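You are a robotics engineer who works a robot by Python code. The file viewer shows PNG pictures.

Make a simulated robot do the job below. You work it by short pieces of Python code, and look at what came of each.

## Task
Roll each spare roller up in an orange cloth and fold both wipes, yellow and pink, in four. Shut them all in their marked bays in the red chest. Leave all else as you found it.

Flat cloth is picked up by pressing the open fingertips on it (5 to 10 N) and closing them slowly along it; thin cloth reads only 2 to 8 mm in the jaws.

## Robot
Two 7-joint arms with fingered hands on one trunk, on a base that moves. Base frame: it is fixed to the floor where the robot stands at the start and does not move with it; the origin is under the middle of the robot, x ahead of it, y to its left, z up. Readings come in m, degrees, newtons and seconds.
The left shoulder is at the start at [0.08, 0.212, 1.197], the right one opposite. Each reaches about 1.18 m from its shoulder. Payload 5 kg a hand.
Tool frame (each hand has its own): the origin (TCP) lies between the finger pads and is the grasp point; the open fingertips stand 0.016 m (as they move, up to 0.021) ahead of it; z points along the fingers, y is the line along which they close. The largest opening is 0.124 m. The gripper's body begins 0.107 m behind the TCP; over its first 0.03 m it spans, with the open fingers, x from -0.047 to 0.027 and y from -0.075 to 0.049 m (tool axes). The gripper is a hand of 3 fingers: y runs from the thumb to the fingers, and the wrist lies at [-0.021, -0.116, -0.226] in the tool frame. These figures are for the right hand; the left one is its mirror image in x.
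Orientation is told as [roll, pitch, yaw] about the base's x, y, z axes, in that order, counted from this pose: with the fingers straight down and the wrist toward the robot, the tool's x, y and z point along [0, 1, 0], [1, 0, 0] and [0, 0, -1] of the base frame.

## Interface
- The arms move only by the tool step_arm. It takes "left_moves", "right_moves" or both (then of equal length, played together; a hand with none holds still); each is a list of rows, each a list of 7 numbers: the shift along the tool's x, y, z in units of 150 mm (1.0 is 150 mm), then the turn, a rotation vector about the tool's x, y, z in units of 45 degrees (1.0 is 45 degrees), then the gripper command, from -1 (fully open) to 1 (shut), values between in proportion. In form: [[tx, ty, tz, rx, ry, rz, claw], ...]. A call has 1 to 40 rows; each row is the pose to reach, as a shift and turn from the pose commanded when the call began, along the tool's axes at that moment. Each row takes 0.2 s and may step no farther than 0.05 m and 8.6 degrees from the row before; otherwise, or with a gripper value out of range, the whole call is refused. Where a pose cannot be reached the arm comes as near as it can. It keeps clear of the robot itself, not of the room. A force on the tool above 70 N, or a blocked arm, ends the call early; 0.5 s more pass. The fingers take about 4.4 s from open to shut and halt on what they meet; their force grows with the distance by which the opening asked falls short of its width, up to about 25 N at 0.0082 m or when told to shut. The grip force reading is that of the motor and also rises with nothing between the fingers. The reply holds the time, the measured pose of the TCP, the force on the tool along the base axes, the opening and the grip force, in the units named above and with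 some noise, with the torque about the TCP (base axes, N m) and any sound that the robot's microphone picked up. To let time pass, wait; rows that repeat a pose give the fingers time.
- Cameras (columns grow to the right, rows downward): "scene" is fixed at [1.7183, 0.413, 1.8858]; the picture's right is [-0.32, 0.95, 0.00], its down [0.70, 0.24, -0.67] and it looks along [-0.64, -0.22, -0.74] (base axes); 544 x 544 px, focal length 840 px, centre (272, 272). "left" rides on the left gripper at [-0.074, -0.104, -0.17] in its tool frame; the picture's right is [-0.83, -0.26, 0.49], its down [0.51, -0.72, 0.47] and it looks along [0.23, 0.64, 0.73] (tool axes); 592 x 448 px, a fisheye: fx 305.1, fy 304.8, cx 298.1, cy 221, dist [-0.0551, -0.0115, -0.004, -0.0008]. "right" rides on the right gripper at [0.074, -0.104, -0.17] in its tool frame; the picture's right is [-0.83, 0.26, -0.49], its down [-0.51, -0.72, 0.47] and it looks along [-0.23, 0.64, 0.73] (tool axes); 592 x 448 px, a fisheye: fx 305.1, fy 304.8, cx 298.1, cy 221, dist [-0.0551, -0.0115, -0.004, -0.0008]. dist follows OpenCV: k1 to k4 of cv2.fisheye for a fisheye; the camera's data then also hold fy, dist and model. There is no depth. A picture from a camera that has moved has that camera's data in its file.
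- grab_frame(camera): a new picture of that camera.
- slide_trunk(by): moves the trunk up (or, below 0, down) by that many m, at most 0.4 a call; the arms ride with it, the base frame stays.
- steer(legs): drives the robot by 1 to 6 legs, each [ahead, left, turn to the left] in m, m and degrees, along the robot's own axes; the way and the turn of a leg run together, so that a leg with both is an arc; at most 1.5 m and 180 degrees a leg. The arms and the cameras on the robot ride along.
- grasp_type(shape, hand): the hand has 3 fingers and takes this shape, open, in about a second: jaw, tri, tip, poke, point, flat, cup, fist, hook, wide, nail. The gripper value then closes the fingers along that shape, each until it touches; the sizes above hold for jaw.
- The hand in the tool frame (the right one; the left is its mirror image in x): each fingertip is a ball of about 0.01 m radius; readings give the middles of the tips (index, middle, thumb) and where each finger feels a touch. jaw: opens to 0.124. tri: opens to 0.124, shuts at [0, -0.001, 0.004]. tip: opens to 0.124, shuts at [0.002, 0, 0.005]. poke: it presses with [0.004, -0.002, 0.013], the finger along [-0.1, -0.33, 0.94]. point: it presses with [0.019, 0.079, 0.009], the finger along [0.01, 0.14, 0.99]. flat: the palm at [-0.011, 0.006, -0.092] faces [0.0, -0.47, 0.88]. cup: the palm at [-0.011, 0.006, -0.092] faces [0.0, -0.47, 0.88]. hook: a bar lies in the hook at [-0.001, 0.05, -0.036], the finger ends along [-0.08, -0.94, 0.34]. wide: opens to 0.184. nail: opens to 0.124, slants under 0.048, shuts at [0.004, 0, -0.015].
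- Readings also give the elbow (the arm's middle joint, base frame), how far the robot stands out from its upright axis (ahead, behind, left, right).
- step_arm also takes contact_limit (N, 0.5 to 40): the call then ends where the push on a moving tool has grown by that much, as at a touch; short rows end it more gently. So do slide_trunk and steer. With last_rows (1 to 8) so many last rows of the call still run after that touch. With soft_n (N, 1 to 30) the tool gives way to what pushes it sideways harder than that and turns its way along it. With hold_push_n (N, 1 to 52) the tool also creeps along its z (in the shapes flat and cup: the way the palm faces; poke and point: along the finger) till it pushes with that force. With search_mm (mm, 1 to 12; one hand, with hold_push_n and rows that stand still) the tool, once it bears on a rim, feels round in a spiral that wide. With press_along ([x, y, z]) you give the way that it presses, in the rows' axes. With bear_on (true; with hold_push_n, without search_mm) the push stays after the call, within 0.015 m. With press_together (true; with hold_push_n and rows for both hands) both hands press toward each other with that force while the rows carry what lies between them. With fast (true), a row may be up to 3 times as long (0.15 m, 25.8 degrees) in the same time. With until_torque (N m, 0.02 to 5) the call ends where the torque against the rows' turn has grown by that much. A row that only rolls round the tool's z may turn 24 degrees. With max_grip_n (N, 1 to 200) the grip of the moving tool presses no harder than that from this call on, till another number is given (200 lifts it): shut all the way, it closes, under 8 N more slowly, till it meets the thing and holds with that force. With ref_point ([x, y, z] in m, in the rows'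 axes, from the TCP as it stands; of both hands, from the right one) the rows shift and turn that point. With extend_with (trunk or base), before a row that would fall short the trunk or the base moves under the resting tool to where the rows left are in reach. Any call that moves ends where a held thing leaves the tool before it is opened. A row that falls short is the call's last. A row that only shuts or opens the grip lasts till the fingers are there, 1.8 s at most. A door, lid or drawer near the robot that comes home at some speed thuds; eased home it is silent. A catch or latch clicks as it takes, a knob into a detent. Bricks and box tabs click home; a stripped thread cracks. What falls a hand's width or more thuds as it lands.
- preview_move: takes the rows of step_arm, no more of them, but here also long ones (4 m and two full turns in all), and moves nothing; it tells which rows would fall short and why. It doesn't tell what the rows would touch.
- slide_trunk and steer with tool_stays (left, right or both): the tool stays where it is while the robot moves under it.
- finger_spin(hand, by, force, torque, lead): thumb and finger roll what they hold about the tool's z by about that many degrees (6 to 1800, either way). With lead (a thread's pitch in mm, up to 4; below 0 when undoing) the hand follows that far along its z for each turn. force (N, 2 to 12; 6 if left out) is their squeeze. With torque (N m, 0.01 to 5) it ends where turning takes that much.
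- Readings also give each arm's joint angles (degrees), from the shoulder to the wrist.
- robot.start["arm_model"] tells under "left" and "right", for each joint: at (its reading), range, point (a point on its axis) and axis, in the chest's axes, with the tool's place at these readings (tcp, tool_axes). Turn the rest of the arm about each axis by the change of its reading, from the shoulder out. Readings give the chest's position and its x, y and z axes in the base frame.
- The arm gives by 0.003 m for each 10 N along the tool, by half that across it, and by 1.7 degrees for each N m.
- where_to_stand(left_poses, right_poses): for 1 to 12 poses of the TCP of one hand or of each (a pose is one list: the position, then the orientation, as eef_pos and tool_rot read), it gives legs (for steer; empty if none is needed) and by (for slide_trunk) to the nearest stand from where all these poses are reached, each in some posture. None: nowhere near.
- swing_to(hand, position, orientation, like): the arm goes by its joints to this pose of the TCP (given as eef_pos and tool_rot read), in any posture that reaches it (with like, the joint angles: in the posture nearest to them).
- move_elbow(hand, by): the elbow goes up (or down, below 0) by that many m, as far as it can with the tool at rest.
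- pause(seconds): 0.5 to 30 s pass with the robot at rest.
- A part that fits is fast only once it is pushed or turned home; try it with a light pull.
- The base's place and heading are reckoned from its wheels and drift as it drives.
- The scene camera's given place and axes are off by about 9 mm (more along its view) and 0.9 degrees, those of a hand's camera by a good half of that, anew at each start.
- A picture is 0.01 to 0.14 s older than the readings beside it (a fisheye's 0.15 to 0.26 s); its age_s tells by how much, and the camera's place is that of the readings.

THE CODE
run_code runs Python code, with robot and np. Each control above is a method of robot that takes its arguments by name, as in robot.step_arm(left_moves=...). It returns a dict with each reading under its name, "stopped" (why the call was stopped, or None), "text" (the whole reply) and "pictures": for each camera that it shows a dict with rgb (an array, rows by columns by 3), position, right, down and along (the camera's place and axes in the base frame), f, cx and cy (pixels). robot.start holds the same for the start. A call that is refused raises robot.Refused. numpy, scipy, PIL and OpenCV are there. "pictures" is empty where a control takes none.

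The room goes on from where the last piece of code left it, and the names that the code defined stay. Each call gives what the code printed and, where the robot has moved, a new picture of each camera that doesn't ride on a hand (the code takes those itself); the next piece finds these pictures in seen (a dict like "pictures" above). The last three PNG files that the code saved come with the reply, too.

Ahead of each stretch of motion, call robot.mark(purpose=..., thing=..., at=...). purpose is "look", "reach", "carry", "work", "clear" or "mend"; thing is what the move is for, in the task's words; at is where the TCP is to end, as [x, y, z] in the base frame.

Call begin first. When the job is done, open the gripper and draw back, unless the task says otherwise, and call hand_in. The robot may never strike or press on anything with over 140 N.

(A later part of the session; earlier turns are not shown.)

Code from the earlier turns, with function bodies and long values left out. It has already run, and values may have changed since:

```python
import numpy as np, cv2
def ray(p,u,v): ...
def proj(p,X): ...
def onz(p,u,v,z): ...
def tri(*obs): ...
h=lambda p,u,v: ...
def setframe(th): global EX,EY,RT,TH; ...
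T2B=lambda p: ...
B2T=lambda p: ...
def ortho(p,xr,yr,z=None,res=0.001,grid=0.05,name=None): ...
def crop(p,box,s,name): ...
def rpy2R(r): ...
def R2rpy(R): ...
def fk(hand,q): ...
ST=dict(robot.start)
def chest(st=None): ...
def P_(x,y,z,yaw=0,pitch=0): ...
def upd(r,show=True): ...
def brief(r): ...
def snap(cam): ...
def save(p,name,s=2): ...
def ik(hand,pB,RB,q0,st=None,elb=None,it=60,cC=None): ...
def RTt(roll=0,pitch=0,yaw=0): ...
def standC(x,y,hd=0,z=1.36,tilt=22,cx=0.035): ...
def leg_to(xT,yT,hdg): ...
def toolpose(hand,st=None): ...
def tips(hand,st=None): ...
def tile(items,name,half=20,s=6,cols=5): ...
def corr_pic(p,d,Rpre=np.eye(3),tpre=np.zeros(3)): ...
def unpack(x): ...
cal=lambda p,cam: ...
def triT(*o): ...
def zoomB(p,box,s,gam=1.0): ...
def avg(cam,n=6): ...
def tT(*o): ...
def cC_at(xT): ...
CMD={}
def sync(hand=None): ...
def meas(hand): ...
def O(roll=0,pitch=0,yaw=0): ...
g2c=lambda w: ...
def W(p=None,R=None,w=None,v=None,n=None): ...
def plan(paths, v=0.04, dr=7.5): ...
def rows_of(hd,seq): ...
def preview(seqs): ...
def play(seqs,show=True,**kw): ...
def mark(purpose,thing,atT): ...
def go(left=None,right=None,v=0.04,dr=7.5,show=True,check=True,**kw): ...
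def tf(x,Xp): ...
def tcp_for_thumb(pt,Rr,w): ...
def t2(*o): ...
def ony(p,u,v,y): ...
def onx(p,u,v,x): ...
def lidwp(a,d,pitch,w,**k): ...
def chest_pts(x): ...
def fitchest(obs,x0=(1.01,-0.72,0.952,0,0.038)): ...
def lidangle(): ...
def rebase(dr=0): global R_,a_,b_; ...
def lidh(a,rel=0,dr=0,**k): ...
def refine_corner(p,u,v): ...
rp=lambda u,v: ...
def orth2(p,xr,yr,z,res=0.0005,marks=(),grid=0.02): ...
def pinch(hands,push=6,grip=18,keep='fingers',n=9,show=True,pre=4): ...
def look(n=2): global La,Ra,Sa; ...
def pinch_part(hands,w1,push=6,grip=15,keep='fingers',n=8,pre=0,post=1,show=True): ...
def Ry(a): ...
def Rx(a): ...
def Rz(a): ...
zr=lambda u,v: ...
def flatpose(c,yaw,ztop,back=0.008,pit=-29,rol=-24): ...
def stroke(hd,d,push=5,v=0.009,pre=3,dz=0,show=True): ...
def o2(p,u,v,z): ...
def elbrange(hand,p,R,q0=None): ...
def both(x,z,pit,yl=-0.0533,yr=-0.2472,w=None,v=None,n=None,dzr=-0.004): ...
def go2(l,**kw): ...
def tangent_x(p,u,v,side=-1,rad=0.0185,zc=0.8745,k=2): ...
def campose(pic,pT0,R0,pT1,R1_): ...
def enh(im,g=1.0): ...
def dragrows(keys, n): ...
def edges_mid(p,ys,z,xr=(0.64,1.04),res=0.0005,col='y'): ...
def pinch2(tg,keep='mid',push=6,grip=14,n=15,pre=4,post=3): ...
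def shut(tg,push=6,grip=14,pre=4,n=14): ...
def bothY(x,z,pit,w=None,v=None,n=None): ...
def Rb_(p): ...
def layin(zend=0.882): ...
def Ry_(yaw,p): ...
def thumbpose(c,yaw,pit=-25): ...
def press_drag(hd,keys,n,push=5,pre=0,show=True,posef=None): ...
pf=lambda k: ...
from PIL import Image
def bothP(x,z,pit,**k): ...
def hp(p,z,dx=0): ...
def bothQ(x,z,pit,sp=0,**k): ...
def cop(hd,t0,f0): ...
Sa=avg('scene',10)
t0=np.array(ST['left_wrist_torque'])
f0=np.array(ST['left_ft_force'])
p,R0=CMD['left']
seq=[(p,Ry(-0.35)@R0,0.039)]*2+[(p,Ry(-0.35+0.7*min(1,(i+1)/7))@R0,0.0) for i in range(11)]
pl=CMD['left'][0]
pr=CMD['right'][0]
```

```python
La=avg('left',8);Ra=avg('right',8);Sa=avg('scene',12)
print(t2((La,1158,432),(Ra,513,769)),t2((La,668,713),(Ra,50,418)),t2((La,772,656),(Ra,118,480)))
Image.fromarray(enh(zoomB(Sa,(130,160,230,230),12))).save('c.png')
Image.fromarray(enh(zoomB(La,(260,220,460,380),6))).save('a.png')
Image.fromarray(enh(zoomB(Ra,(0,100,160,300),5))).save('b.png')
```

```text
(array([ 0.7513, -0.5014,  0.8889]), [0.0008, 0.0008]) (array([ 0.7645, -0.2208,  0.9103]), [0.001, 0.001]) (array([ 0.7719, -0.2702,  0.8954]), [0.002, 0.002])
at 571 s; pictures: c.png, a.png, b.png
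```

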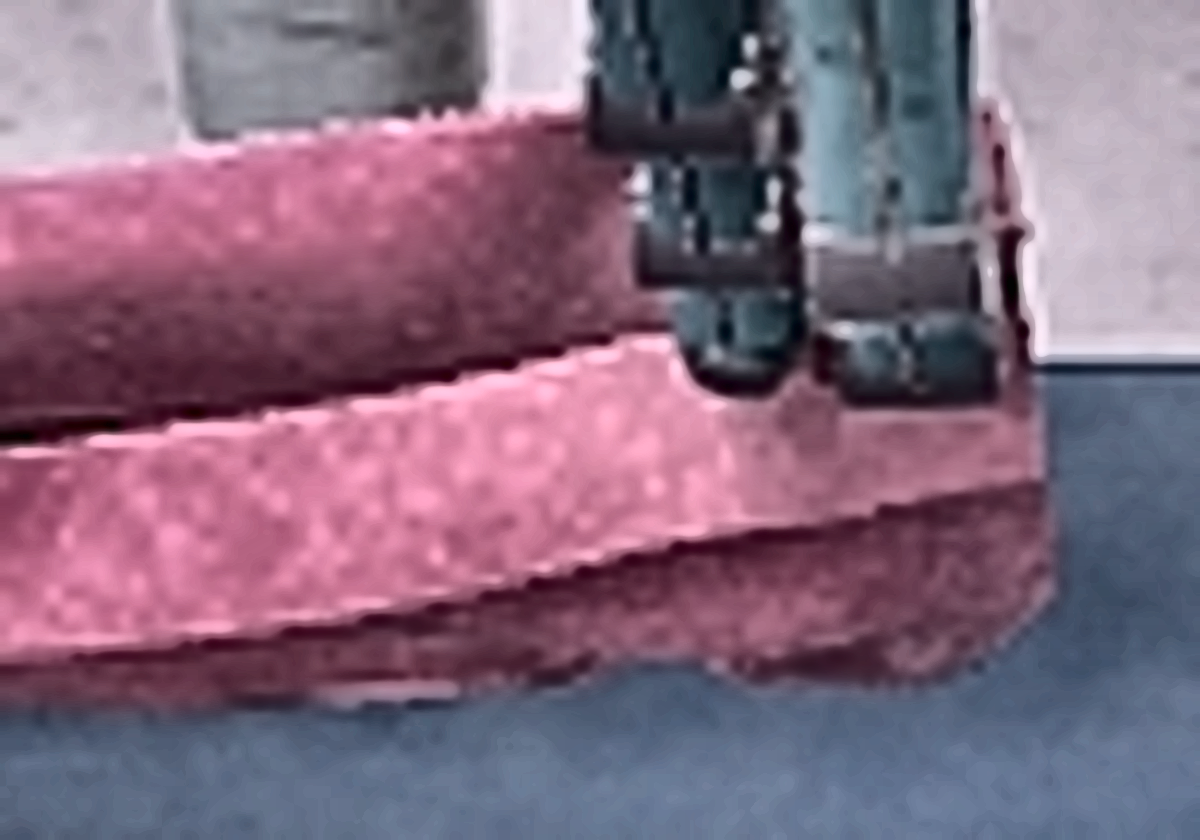

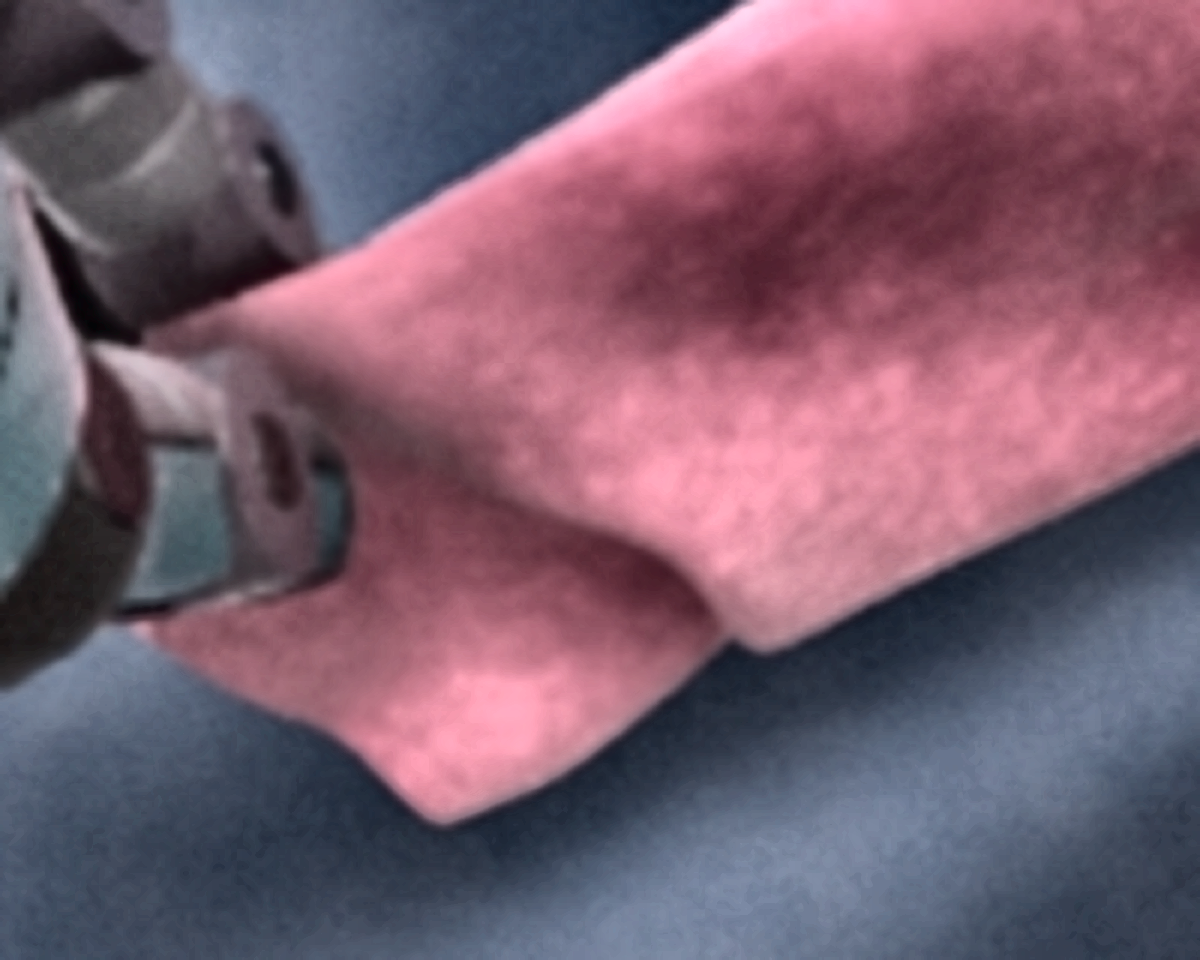

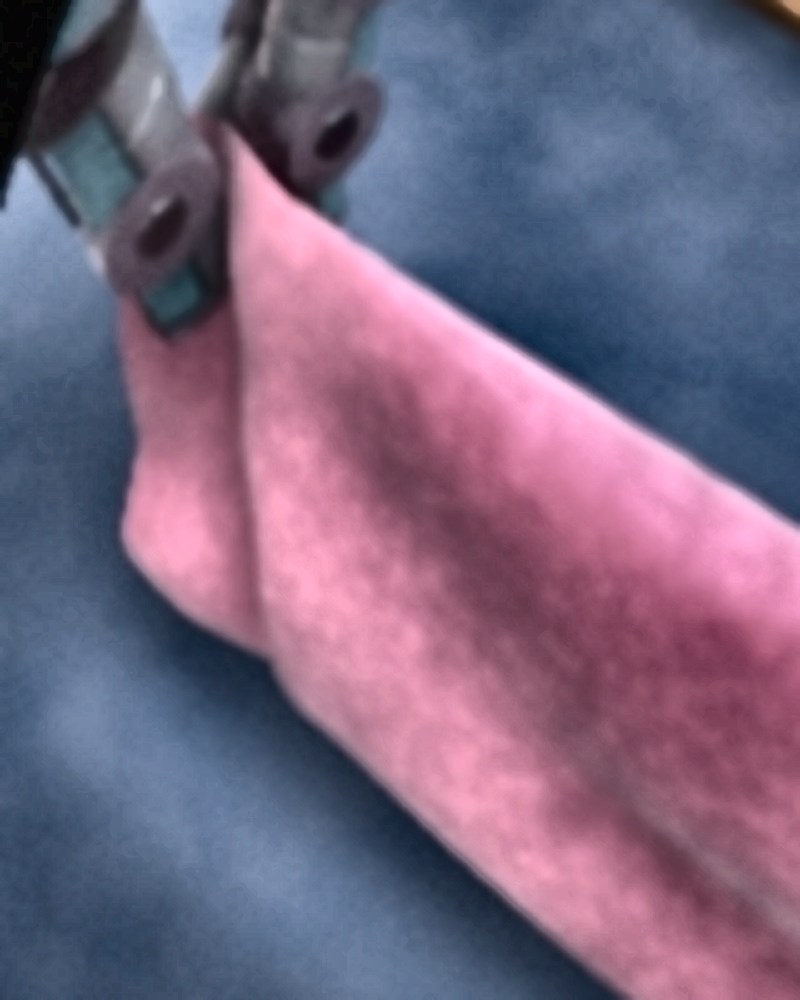

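```python
mark('work','pink wipe',(0.845,-0.358,0.872))
r=go(left=[W((0.803,-0.2405,0.955),O(0,-2,0),v=0.016),W((0.822,-0.241,0.912),O(0,0,0),v=0.014),W((0.846,-0.2415,0.892),O(0,0.3,0),v=0.01),W((0.834,-0.2415,0.877),O(0,0.8,0),v=0.007)],
     right=[W((0.81,-0.4755,0.953),O(0,-2,0)),W((0.84,-0.4755,0.907),O(0,0,0)),W((0.868,-0.4755,0.886),O(0,0,0)),W((0.856,-0.4755,0.870),O(0,0.3,0))],max_grip_n=14)
look(4)
Image.fromarray(enh(zoomB(Sa,(15,185,255,305),5))).save('c.png')
```

```text
t=573.6 stopped=None
 left: T[ 0.8339 -0.2419  0.8739] rpyT[ 0.1  0.6 -0. ] F_T[ 0.5 -0.8  1.1] w=0.0 gf=13.7 elbT[0.371 0.034 1.009] q=[22.3, 43.0, -24.8, 120.6, 22.3, -76.7, 39.0]
 right: T[ 0.8566 -0.476   0.8705] rpyT[-0.2  0.3 -0. ] F_T[ 0.5 -0.1  1.7] w=0.0 gf=14.2 elbT[ 0.552 -0.888  1.014] q=[49.0, 26.2, -61.7, 111.8, 12.3, -88.6, 63.7]
  | left joints allow a turn about the tool's z of: [230.0, -60.0]
  | right joints allow a turn about the tool's z of: [40.0, -240.0]
  | stops so far: 2
   left meas-cmd mm [-0.1 -0.4 -3.1] deg 0.2 rows 13
   right meas-cmd mm [ 0.6 -0.5  0.5] deg 0.2 rows 13
at 574 s; pictures: scene, a.png, b.png, c.png
```

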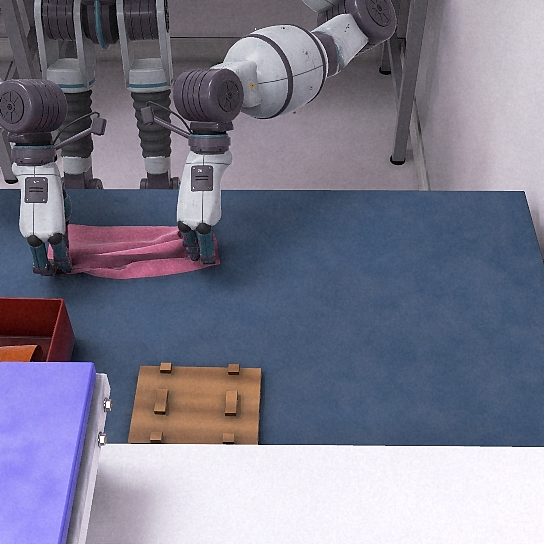

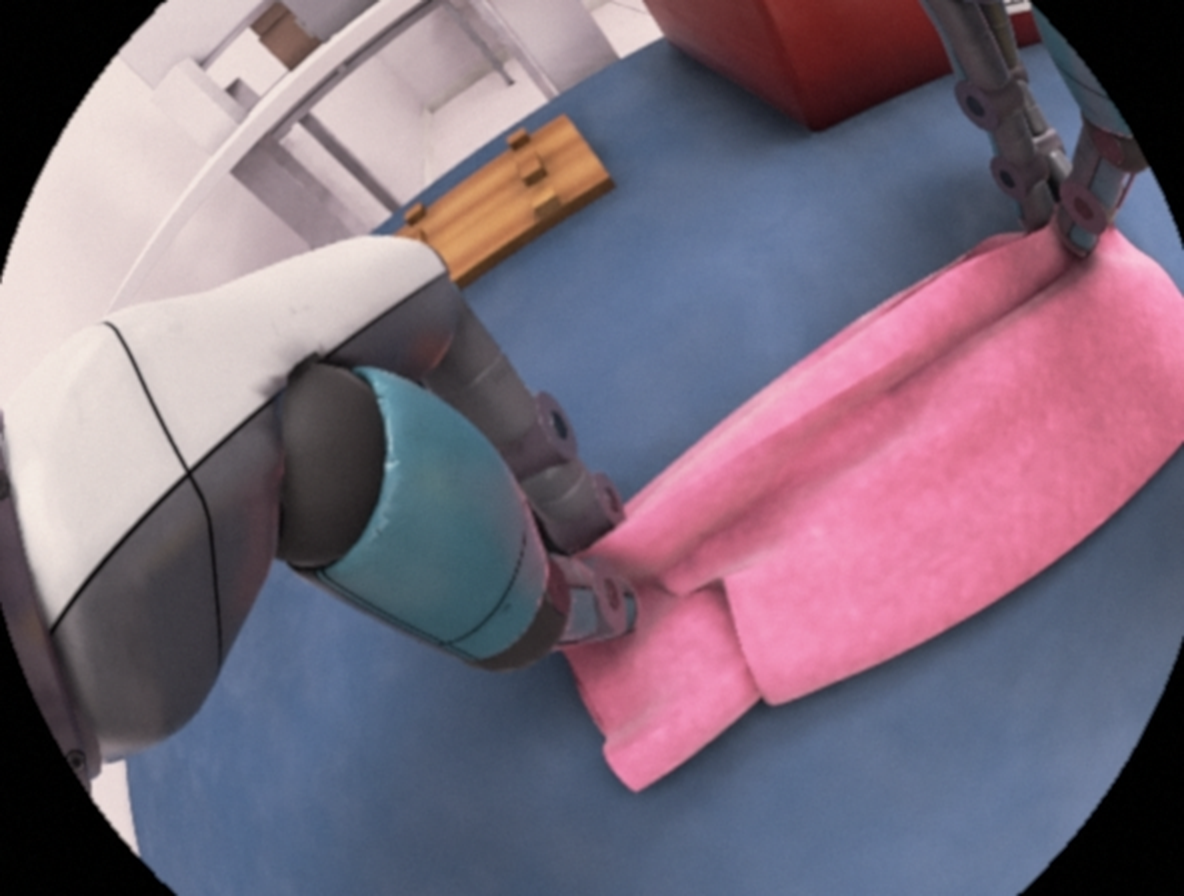

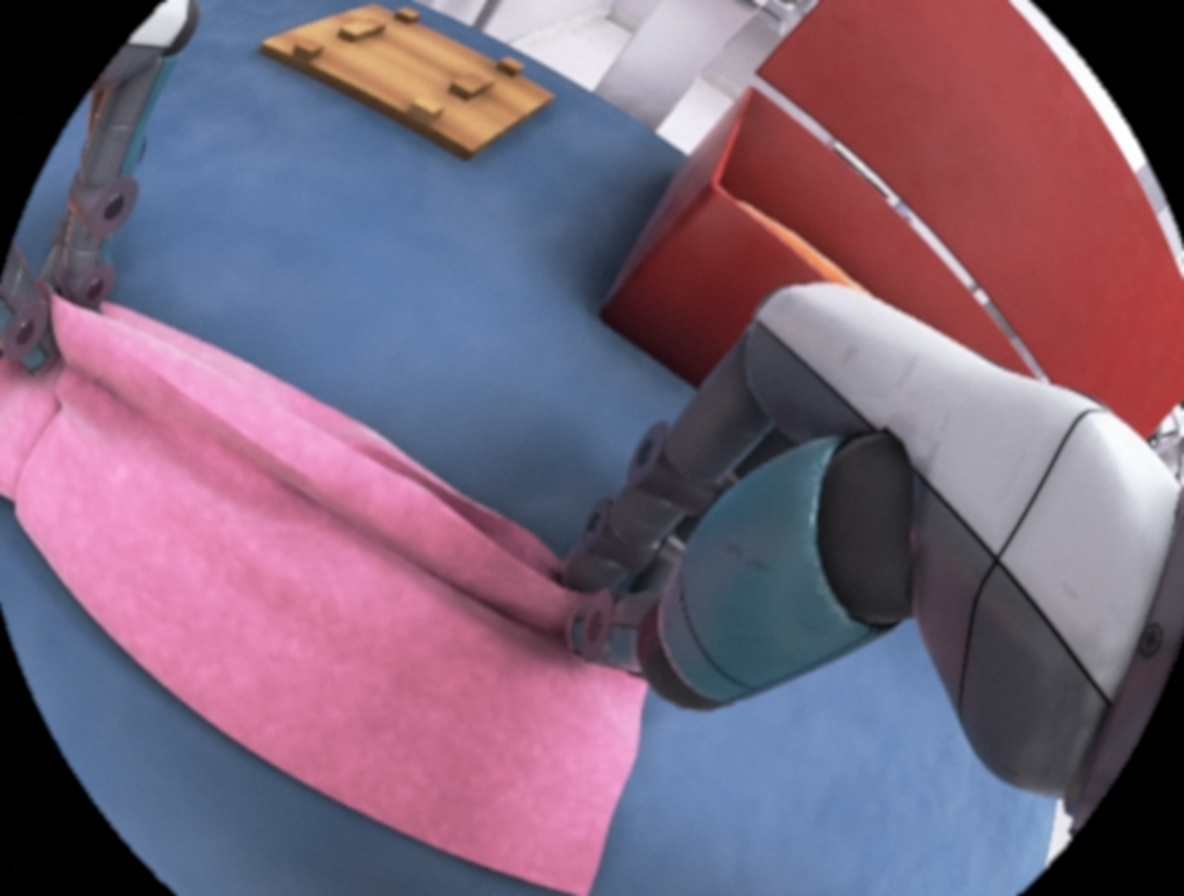

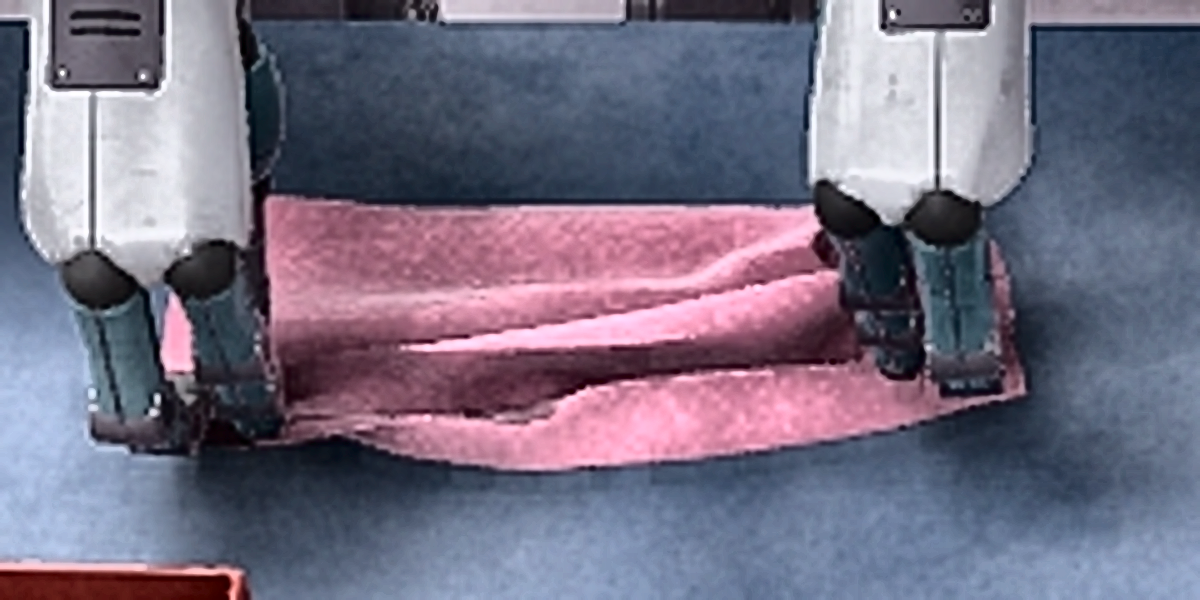

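```python
pl,Rl=CMD['left'];pr,Rr_=CMD['right']
pl=pl+[0,0,-0.0052];pr=pr+[0,0,-0.004]
r=go(left=[W(pl,n=3)],right=[W(pr,n=3)],max_grip_n=14)
print(ST['left_ft_force'],ST['right_ft_force'])
```

```text
t=575.1 stopped=None
 left: T[ 0.8339 -0.2419  0.8704] rpyT[ 0.2  0.6 -0. ] F_T[ 0.  -1.6  4.8] w=0.0 gf=13.9 elbT[0.371 0.036 1.011] q=[22.5, 43.4, -25.4, 120.3, 22.1, -76.2, 39.4]
 right: T[ 0.8558 -0.4754  0.8671] rpyT[-0.2  0.4 -0. ] F_T[ 0.5 -0.7  3.7] w=0.0 gf=14.4 elbT[ 0.551 -0.887  1.012] q=[48.9, 26.1, -61.8, 111.6, 12.1, -88.4, 63.7]
  | left joints allow a turn about the tool's z of: [230.0, -60.0]
  | right joints allow a turn about the tool's z of: [40.0, -240.0]
  | stops so far: 2
   left meas-cmd mm [-0.1 -0.4 -1.4] deg 0.3 rows 3
   right meas-cmd mm [-0.2  0.1  1.1] deg 0.2 rows 3
[0.5, -1.5, 4.8] [0.7, -0.5, 3.7]
at 575 s; pictures: scene
```

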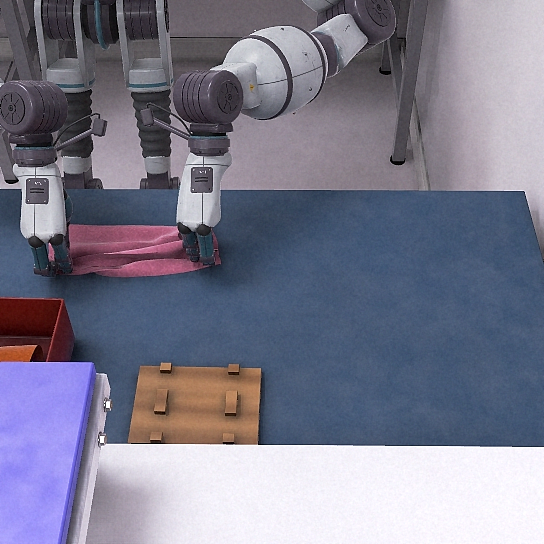

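```python
pl,Rl=CMD['left'];pr,Rr_=CMD['right']
fs=np.linspace(0,1,11)[1:]
sl=[(pl+np.array([0.024,0,-0.0006])*f,Rl,0.046*f) for f in fs];sr=[(pr+np.array([0.018,0,-0.0012])*f,Rr_,0.036*f) for f in fs]
sl+=[sl[-1]];sr+=[sr[-1]]
r=play({'left':sl,'right':sr},True)
look(4)
Image.fromarray(enh(zoomB(Sa,(15,185,255,305),5))).save('c.png')
```

```text
t=577.9 stopped=None
 left: T[ 0.8571 -0.2422  0.8696] rpyT[ 0.1  0.8 -0.1] F_T[ 0.9 -0.5  4.5] w=0.0489 gf=13.7 elbT[0.389 0.026 1.008] q=[25.2, 42.0, -26.1, 117.1, 22.9, -76.0, 37.9]
 right: T[ 0.8731 -0.4756  0.8661] rpyT[-0.2  0.6 -0. ] F_T[-0.1 -0.2  4.1] w=0.0375 gf=0.1 elbT[ 0.558 -0.882  1.015] q=[49.7, 25.4, -61.1, 109.1, 13.0, -87.2, 62.5]
  | left joints allow a turn about the tool's z of: [220.0, -70.0]
  | right joints allow a turn about the tool's z of: [80.0, -240.0]
  | stops so far: 2
   left meas-cmd mm [-0.9 -0.7 -1.6] deg 0.1 rows 11
   right meas-cmd mm [-0.9 -0.1  1.3] deg 0.4 rows 11
at 579 s; pictures: scene, a.png, b.png, c.png
```

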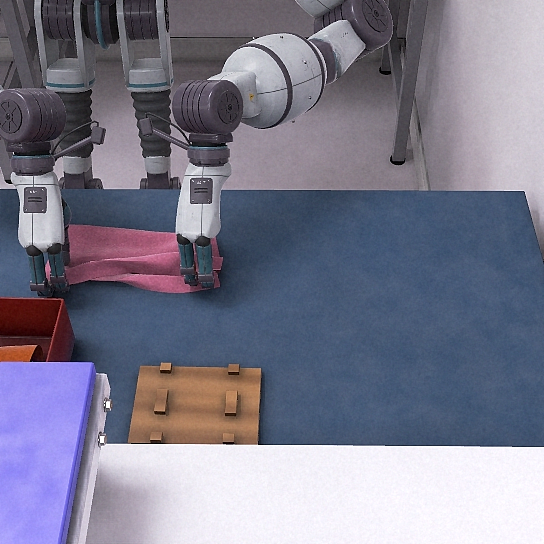

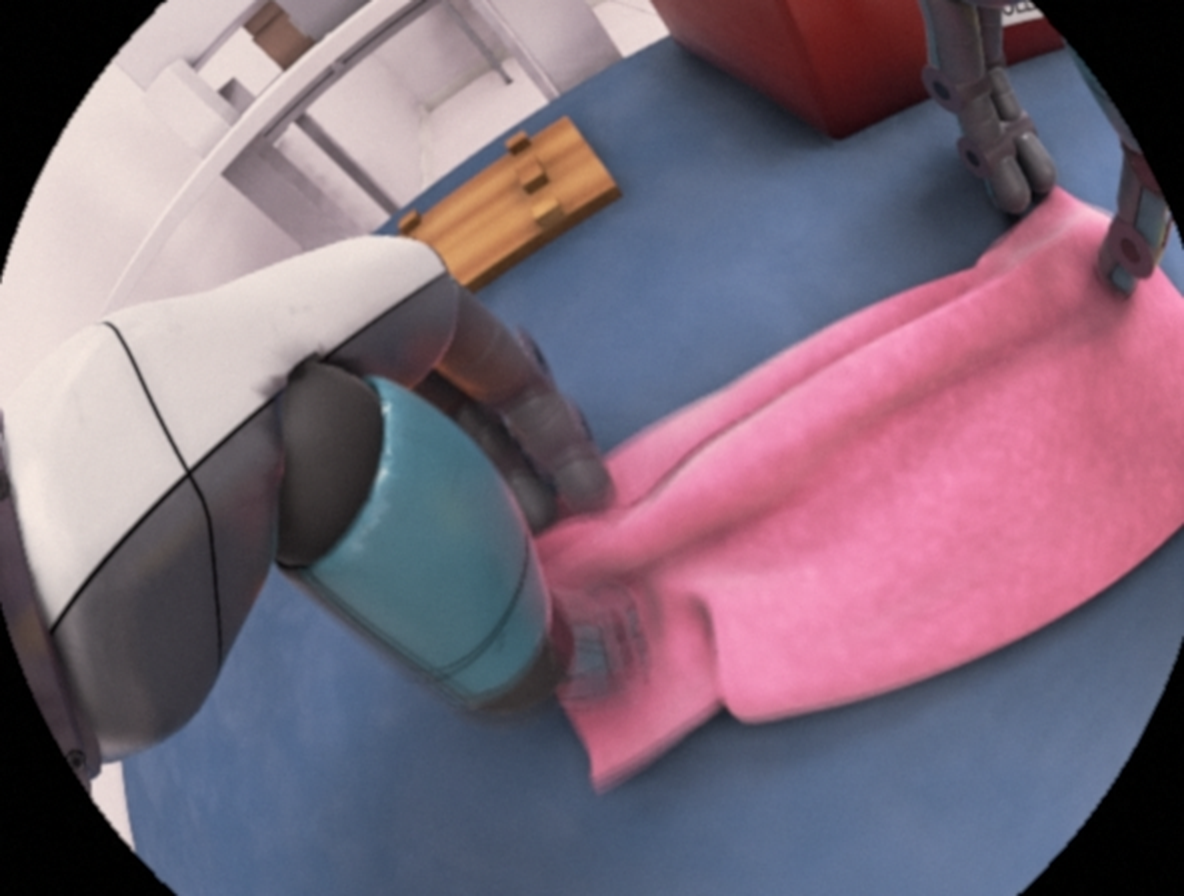

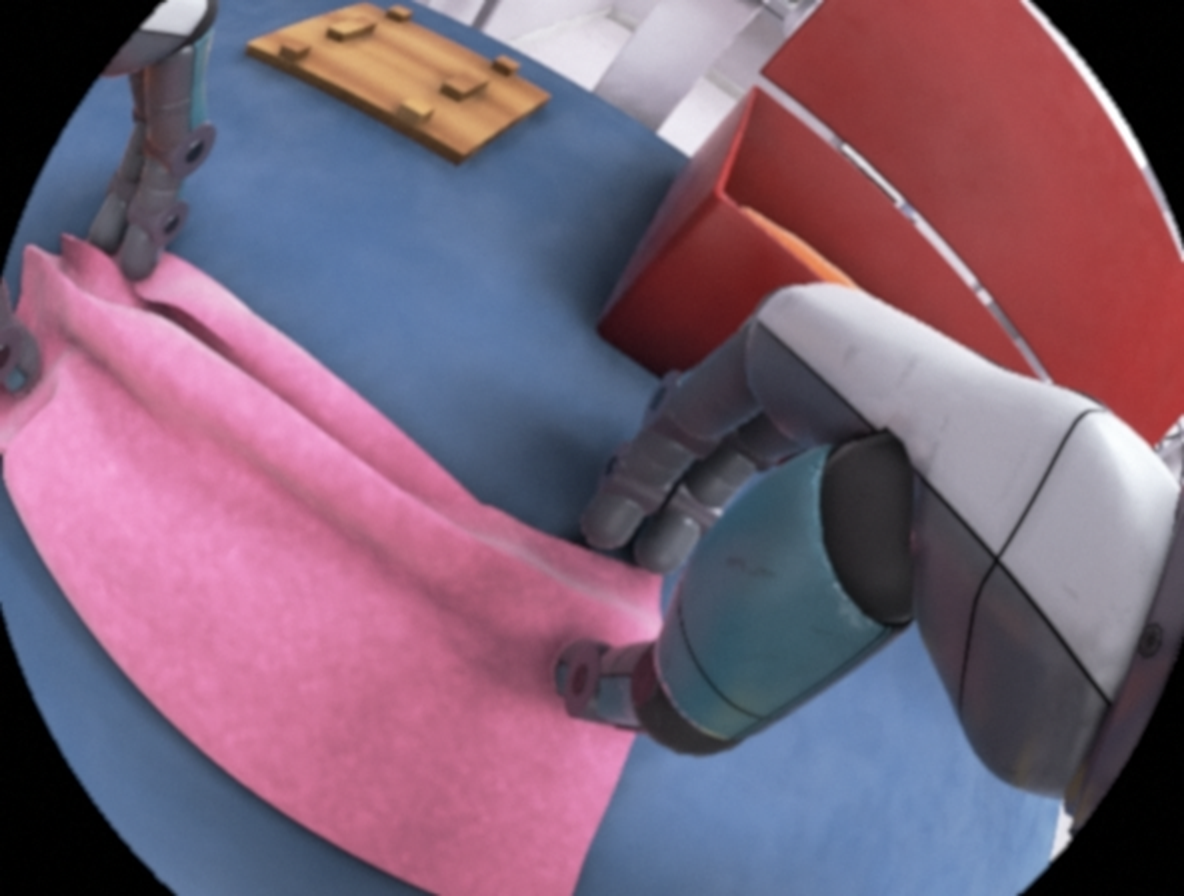

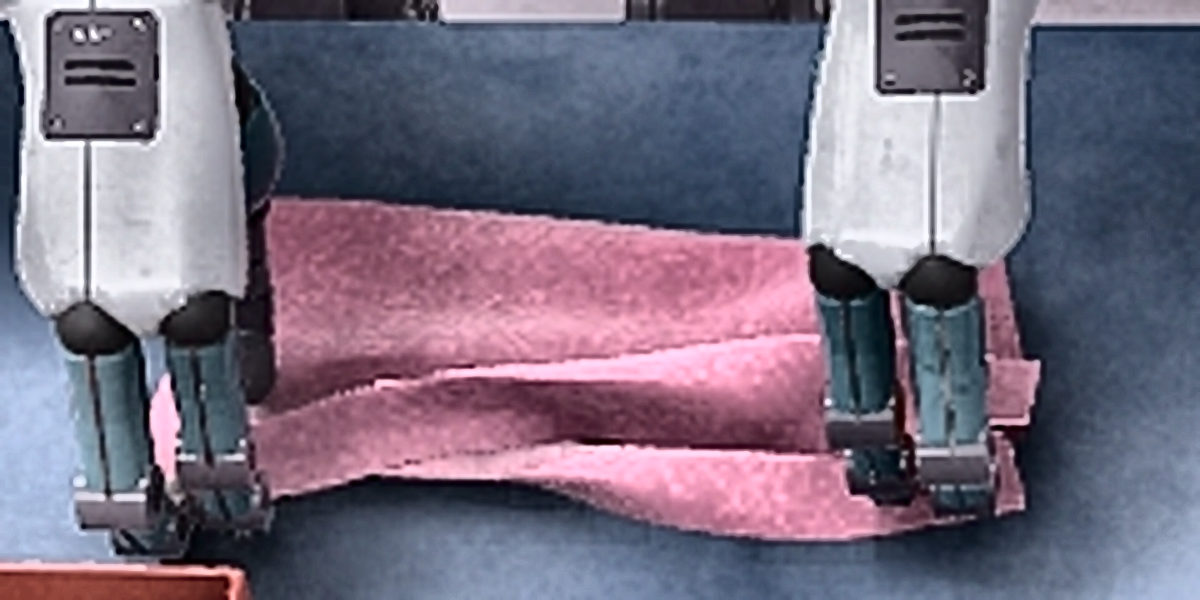

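```python
La=avg('left',6);Ra=avg('right',6);Sa=avg('scene',10)
Image.fromarray(enh(orth2(Sa,(0.70,0.94),(-0.54,-0.16),0.858,res=0.0004))).save('c.png')
Image.fromarray(enh(orth2(La,(0.70,0.94),(-0.54,-0.16),0.858,res=0.0004))).save('a.png')
Image.fromarray(enh(zoomB(Ra,(0,80,180,260),6))).save('b.png')
print(ST['left_fingertips'],ST['left_grip_width'])
```

```text
[[-0.0086, 0.0354, 0.0054], [0.0147, 0.0356, 0.0043], [0.0002, -0.0294, 0.0038]] 0.0489
at 579 s; pictures: c.png, a.png, b.png
```

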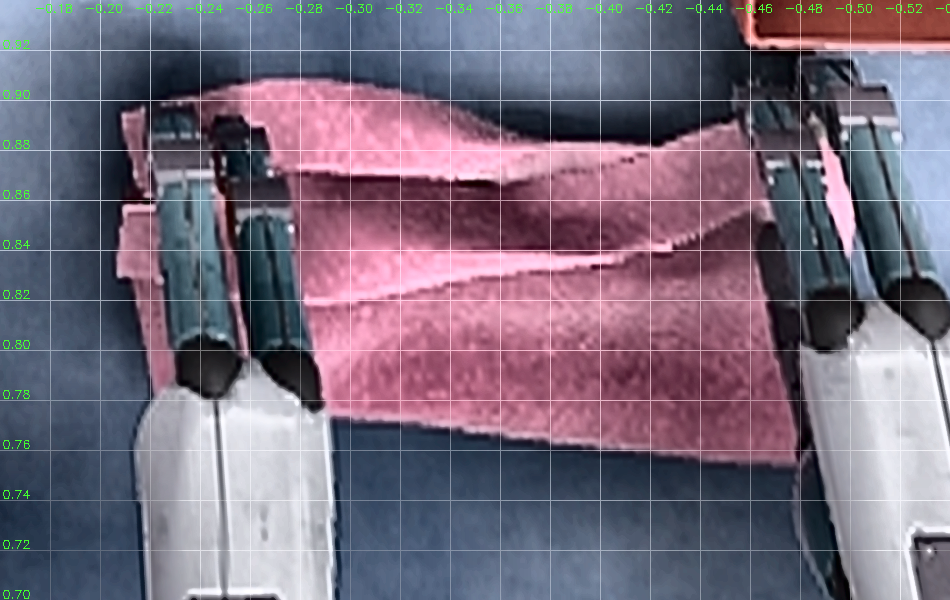

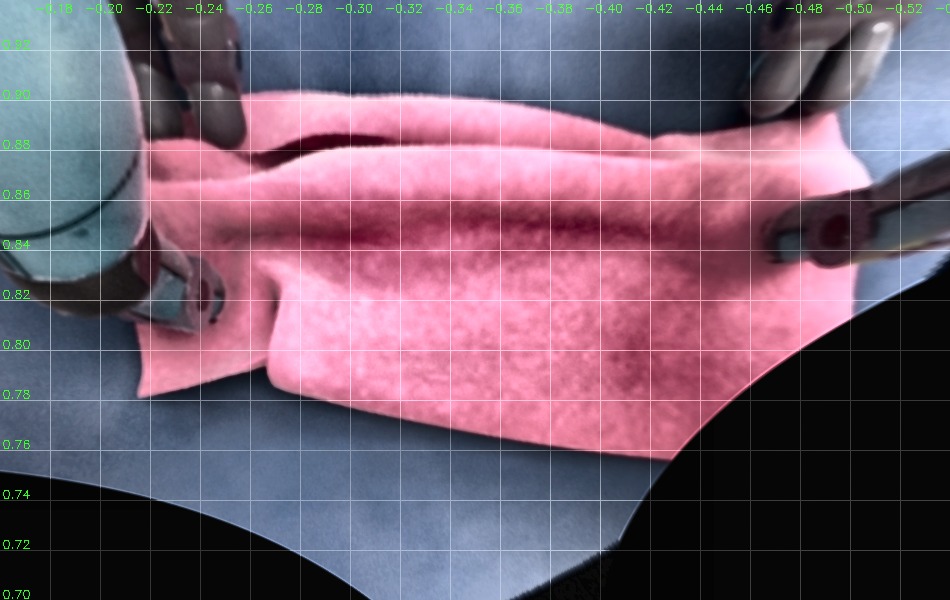

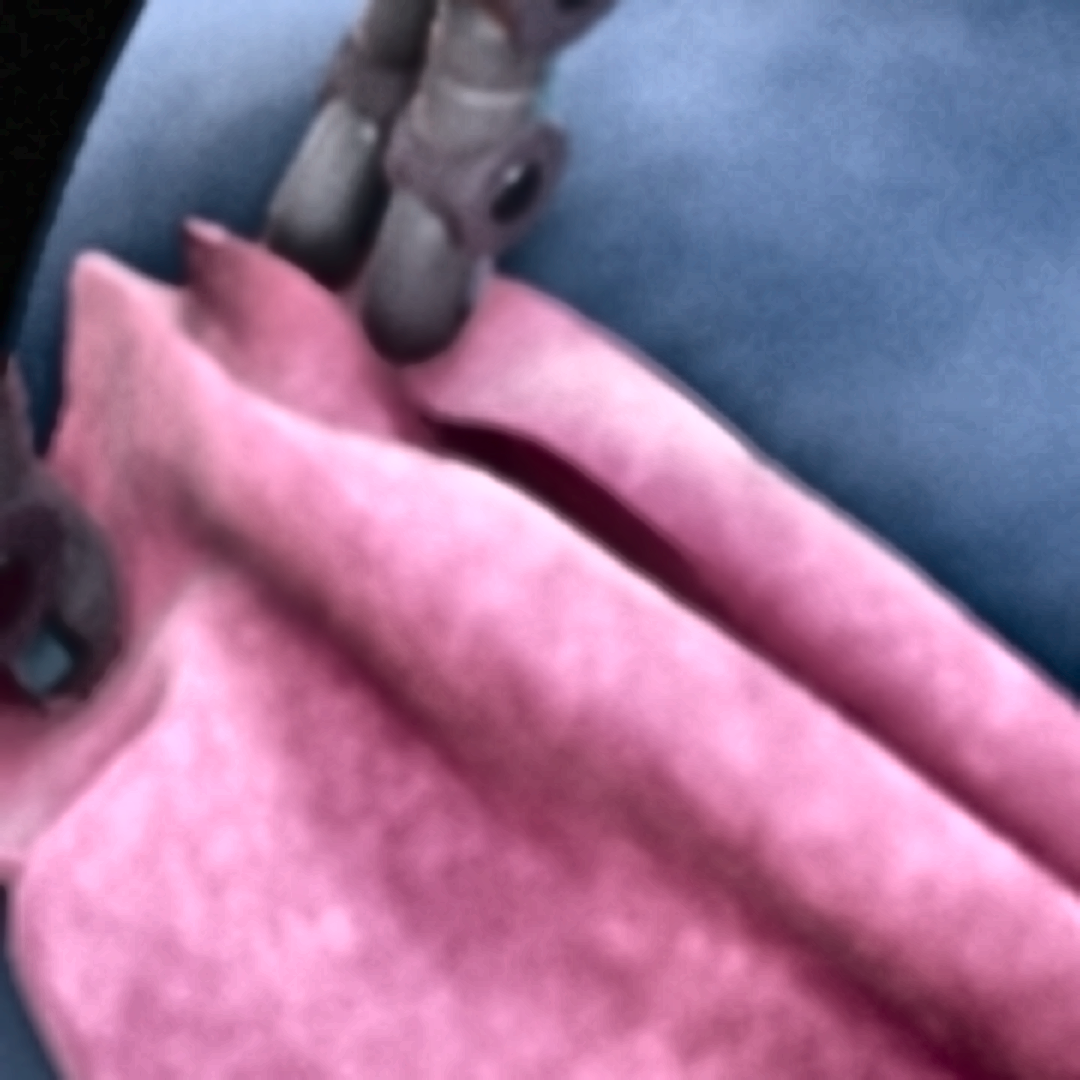

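```python
pl,Rl=CMD['left']
fs=np.linspace(0,1,9)[1:]
sl=[(pl+np.array([0.015,0,-0.0004])*f,Ry(-0.3*f)@Rl,0.046+0.032*f) for f in fs];sl+=[sl[-1]]*2
r=play({'left':sl},True)
La=avg('left',6);Ra=avg('right',6);Sa=avg('scene',10)
Image.fromarray(enh(orth2(Sa,(0.72,0.96),(-0.54,-0.16),0.858,res=0.0004))).save('c.png')
Image.fromarray(enh(orth2(La,(0.72,0.96),(-0.54,-0.16),0.858,res=0.0004))).save('a.png')
Image.fromarray(enh(zoomB(Ra,(0,80,180,260),6))).save('b.png')
```

```text
t=581.2 stopped=None
 left: T[ 0.8726 -0.2424  0.8697] rpyT[ 0.2  0.2 -0.2] F_T[-0.5 -1.1  7.4] w=0.0798 gf=0.1 elbT[0.398 0.022 1.007] q=[26.6, 41.1, -26.4, 115.3, 22.7, -75.3, 37.1]
 right: T[ 0.8737 -0.4753  0.8662] rpyT[-0.1  0.5 -0.1] F_T[1.2 1.2 3.6] w=0.0354 gf=0.1 elbT[ 0.558 -0.882  1.015] q=[49.7, 25.4, -61.1, 109.1, 12.9, -87.1, 62.6]
  | left_mean force: [-0.79, -1.68, 7.12]
  | right_mean force: [0.61, 1.19, 2.71]
  | left joints allow a turn about the tool's z of: [220.0, -70.0]
  | stops so far: 2
   left meas-cmd mm [-0.4 -0.9 -1.1] deg 0.4 rows 10
at 581 s; pictures: scene, c.png, a.png, b.png
```

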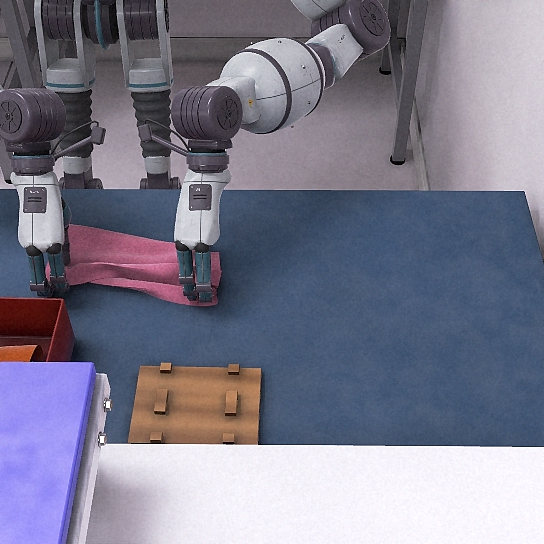

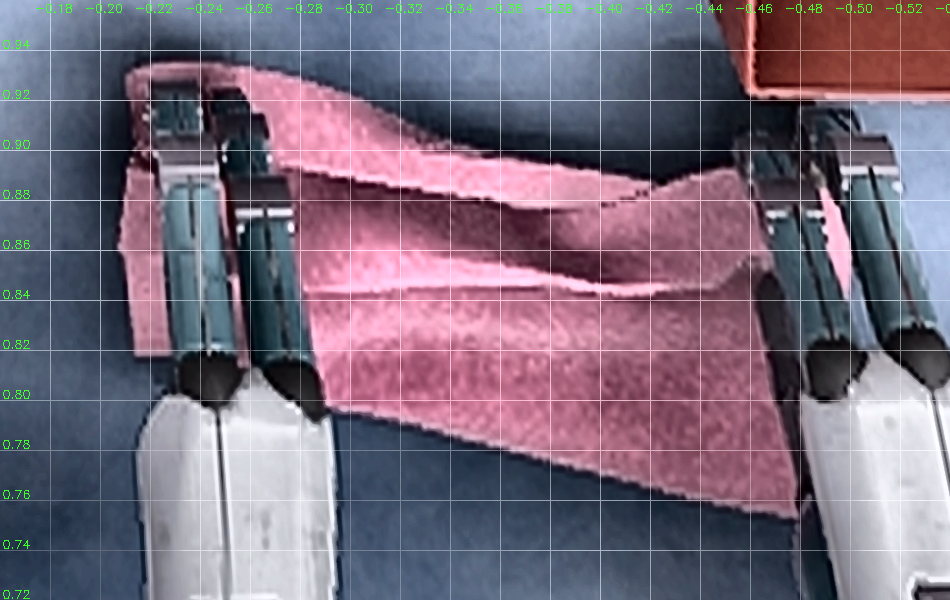

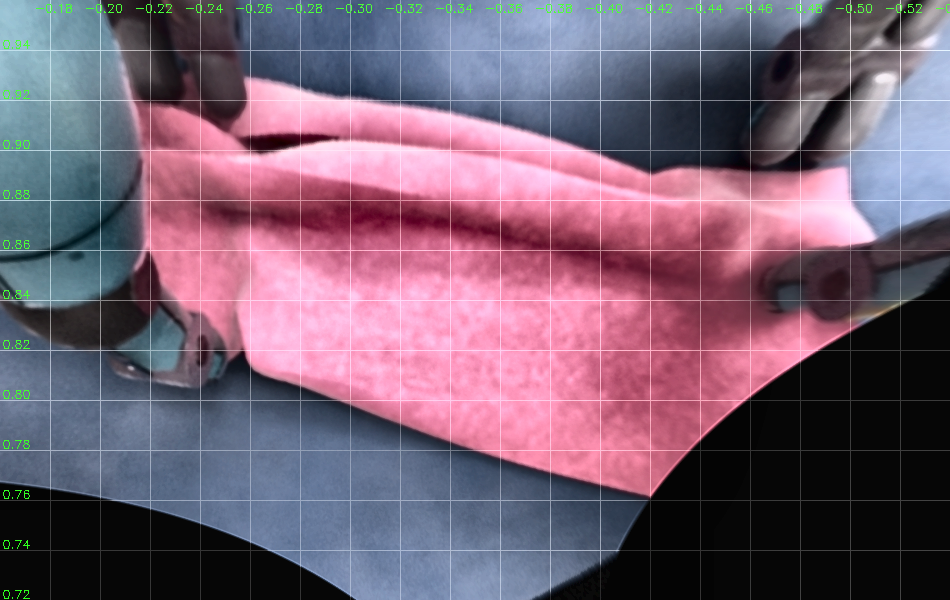

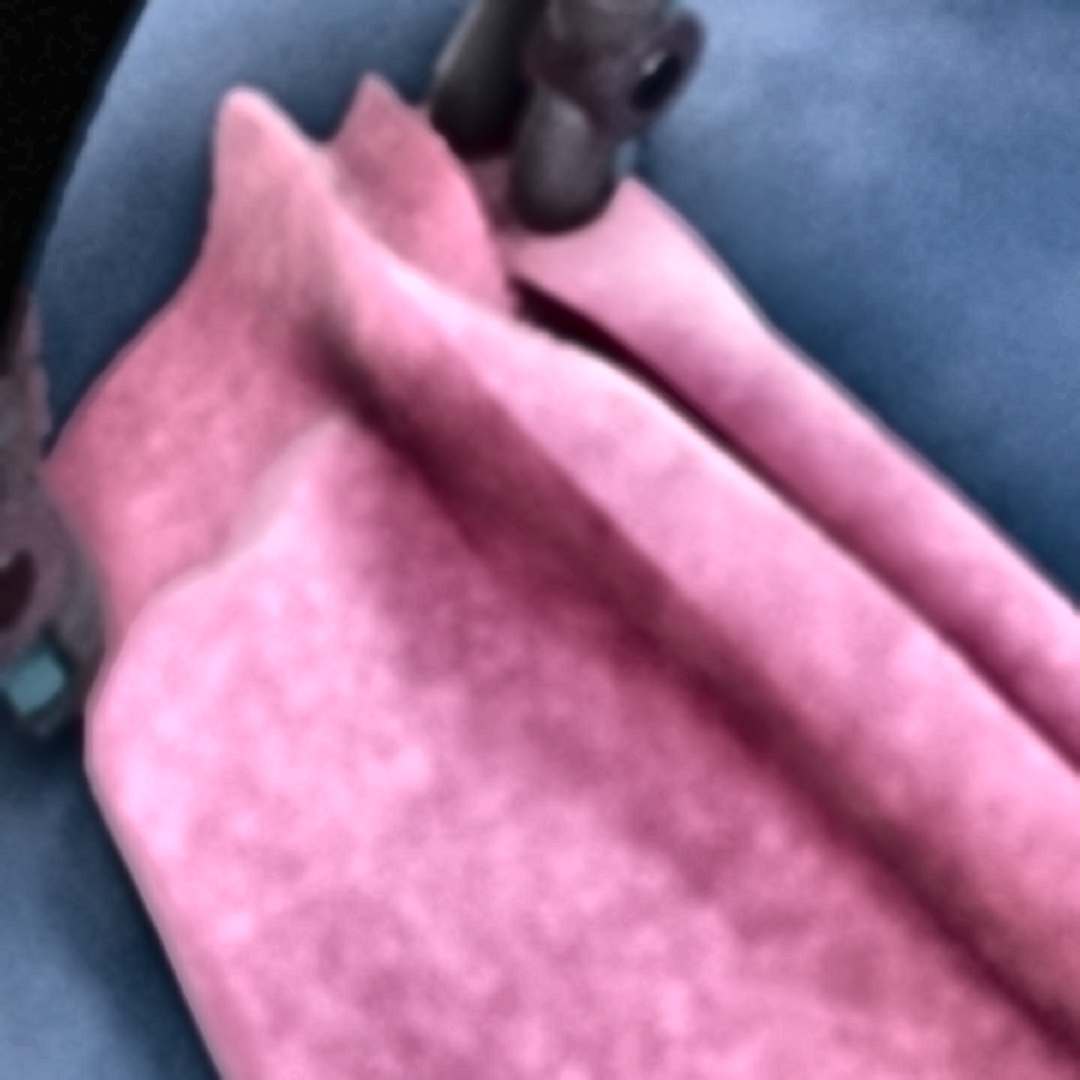

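```python
mark('mend','pink wipe',(0.865,-0.243,0.87))
Rv=O(0,-0.3,0)
r=go(left=[W((0.8725,-0.242,0.899),Rv,w=0.074,v=0.014),W((0.866,-0.243,0.903),Rv,w=0.04,n=6),W((0.865,-0.243,0.876),Rv,w=0.04,v=0.009)])
t0=np.array(ST['left_wrist_torque']);f0=np.array(ST['left_ft_force'])
r=play({'left':[(np.array((0.865,-0.243,0.876)),Rv,0.04)]*6},True,hold_push_n=6)
print(t0,f0,cop('left',t0,f0),ST['left_fingertips'])
look(3)
```

```text
t=585.3 stopped=None
 left: T[ 0.8645 -0.2433  0.873 ] rpyT[ 0.3 -0.3 -0.2] F_T[ 0.  -0.2  1.6] w=0.0408 gf=0.0 elbT[0.392 0.024 1.006] q=[25.5, 41.4, -25.9, 116.9, 22.1, -75.5, 37.6]
 right: T[ 0.8738 -0.4757  0.8654] rpyT[-0.2  0.5 -0. ] F_T[ 0.  -0.2  1.5] w=0.039 gf=0.1 elbT[ 0.557 -0.883  1.015] q=[49.6, 25.5, -61.2, 109.1, 12.8, -87.1, 62.5]
  | left joints allow a turn about the tool's z of: [220.0, -70.0]
  | stops so far: 2
   left meas-cmd mm [-0.5 -0.3 -3. ] deg 0.4 rows 12
t=587.0 stopped=None
 left: T[ 0.8646 -0.2437  0.8697] rpyT[ 0.3 -0.4 -0.2] F_T[-0.5  0.1  4.8] w=0.0405 gf=0.1 elbT[0.39  0.023 1.005] q=[25.2, 41.3, -26.0, 116.7, 21.7, -75.1, 37.6]
 right: T[ 0.8737 -0.4758  0.866 ] rpyT[-0.2  0.5 -0. ] F_T[0.9 0.  3.5] w=0.0354 gf=0.1 elbT[ 0.558 -0.882  1.015] q=[49.7, 25.4, -61.1, 109.1, 12.9, -87.1, 62.5]
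  | left_mean force: [-0.24, -0.07, 3.39]
  | right_mean force: [0.5, 0.06, 3.11]
  | left joints allow a turn about the tool's z of: [220.0, -70.0]
  | stops so far: 2
   left meas-cmd mm [0. 0. 0.] deg 0.0 rows 6
[0.06 0.07 0.05] [ 0.1 -0.2  1.6] (array([-0.5,  0.4,  3.2]), np.float64(0.0298), np.float64(0.0031)) [[-0.0098, 0.0289, 0.0054], [0.0161, 0.0298, 0.0047], [0.0003, -0.0303, 0.0027]]
at 587 s; pictures: scene, a.png, b.png
```

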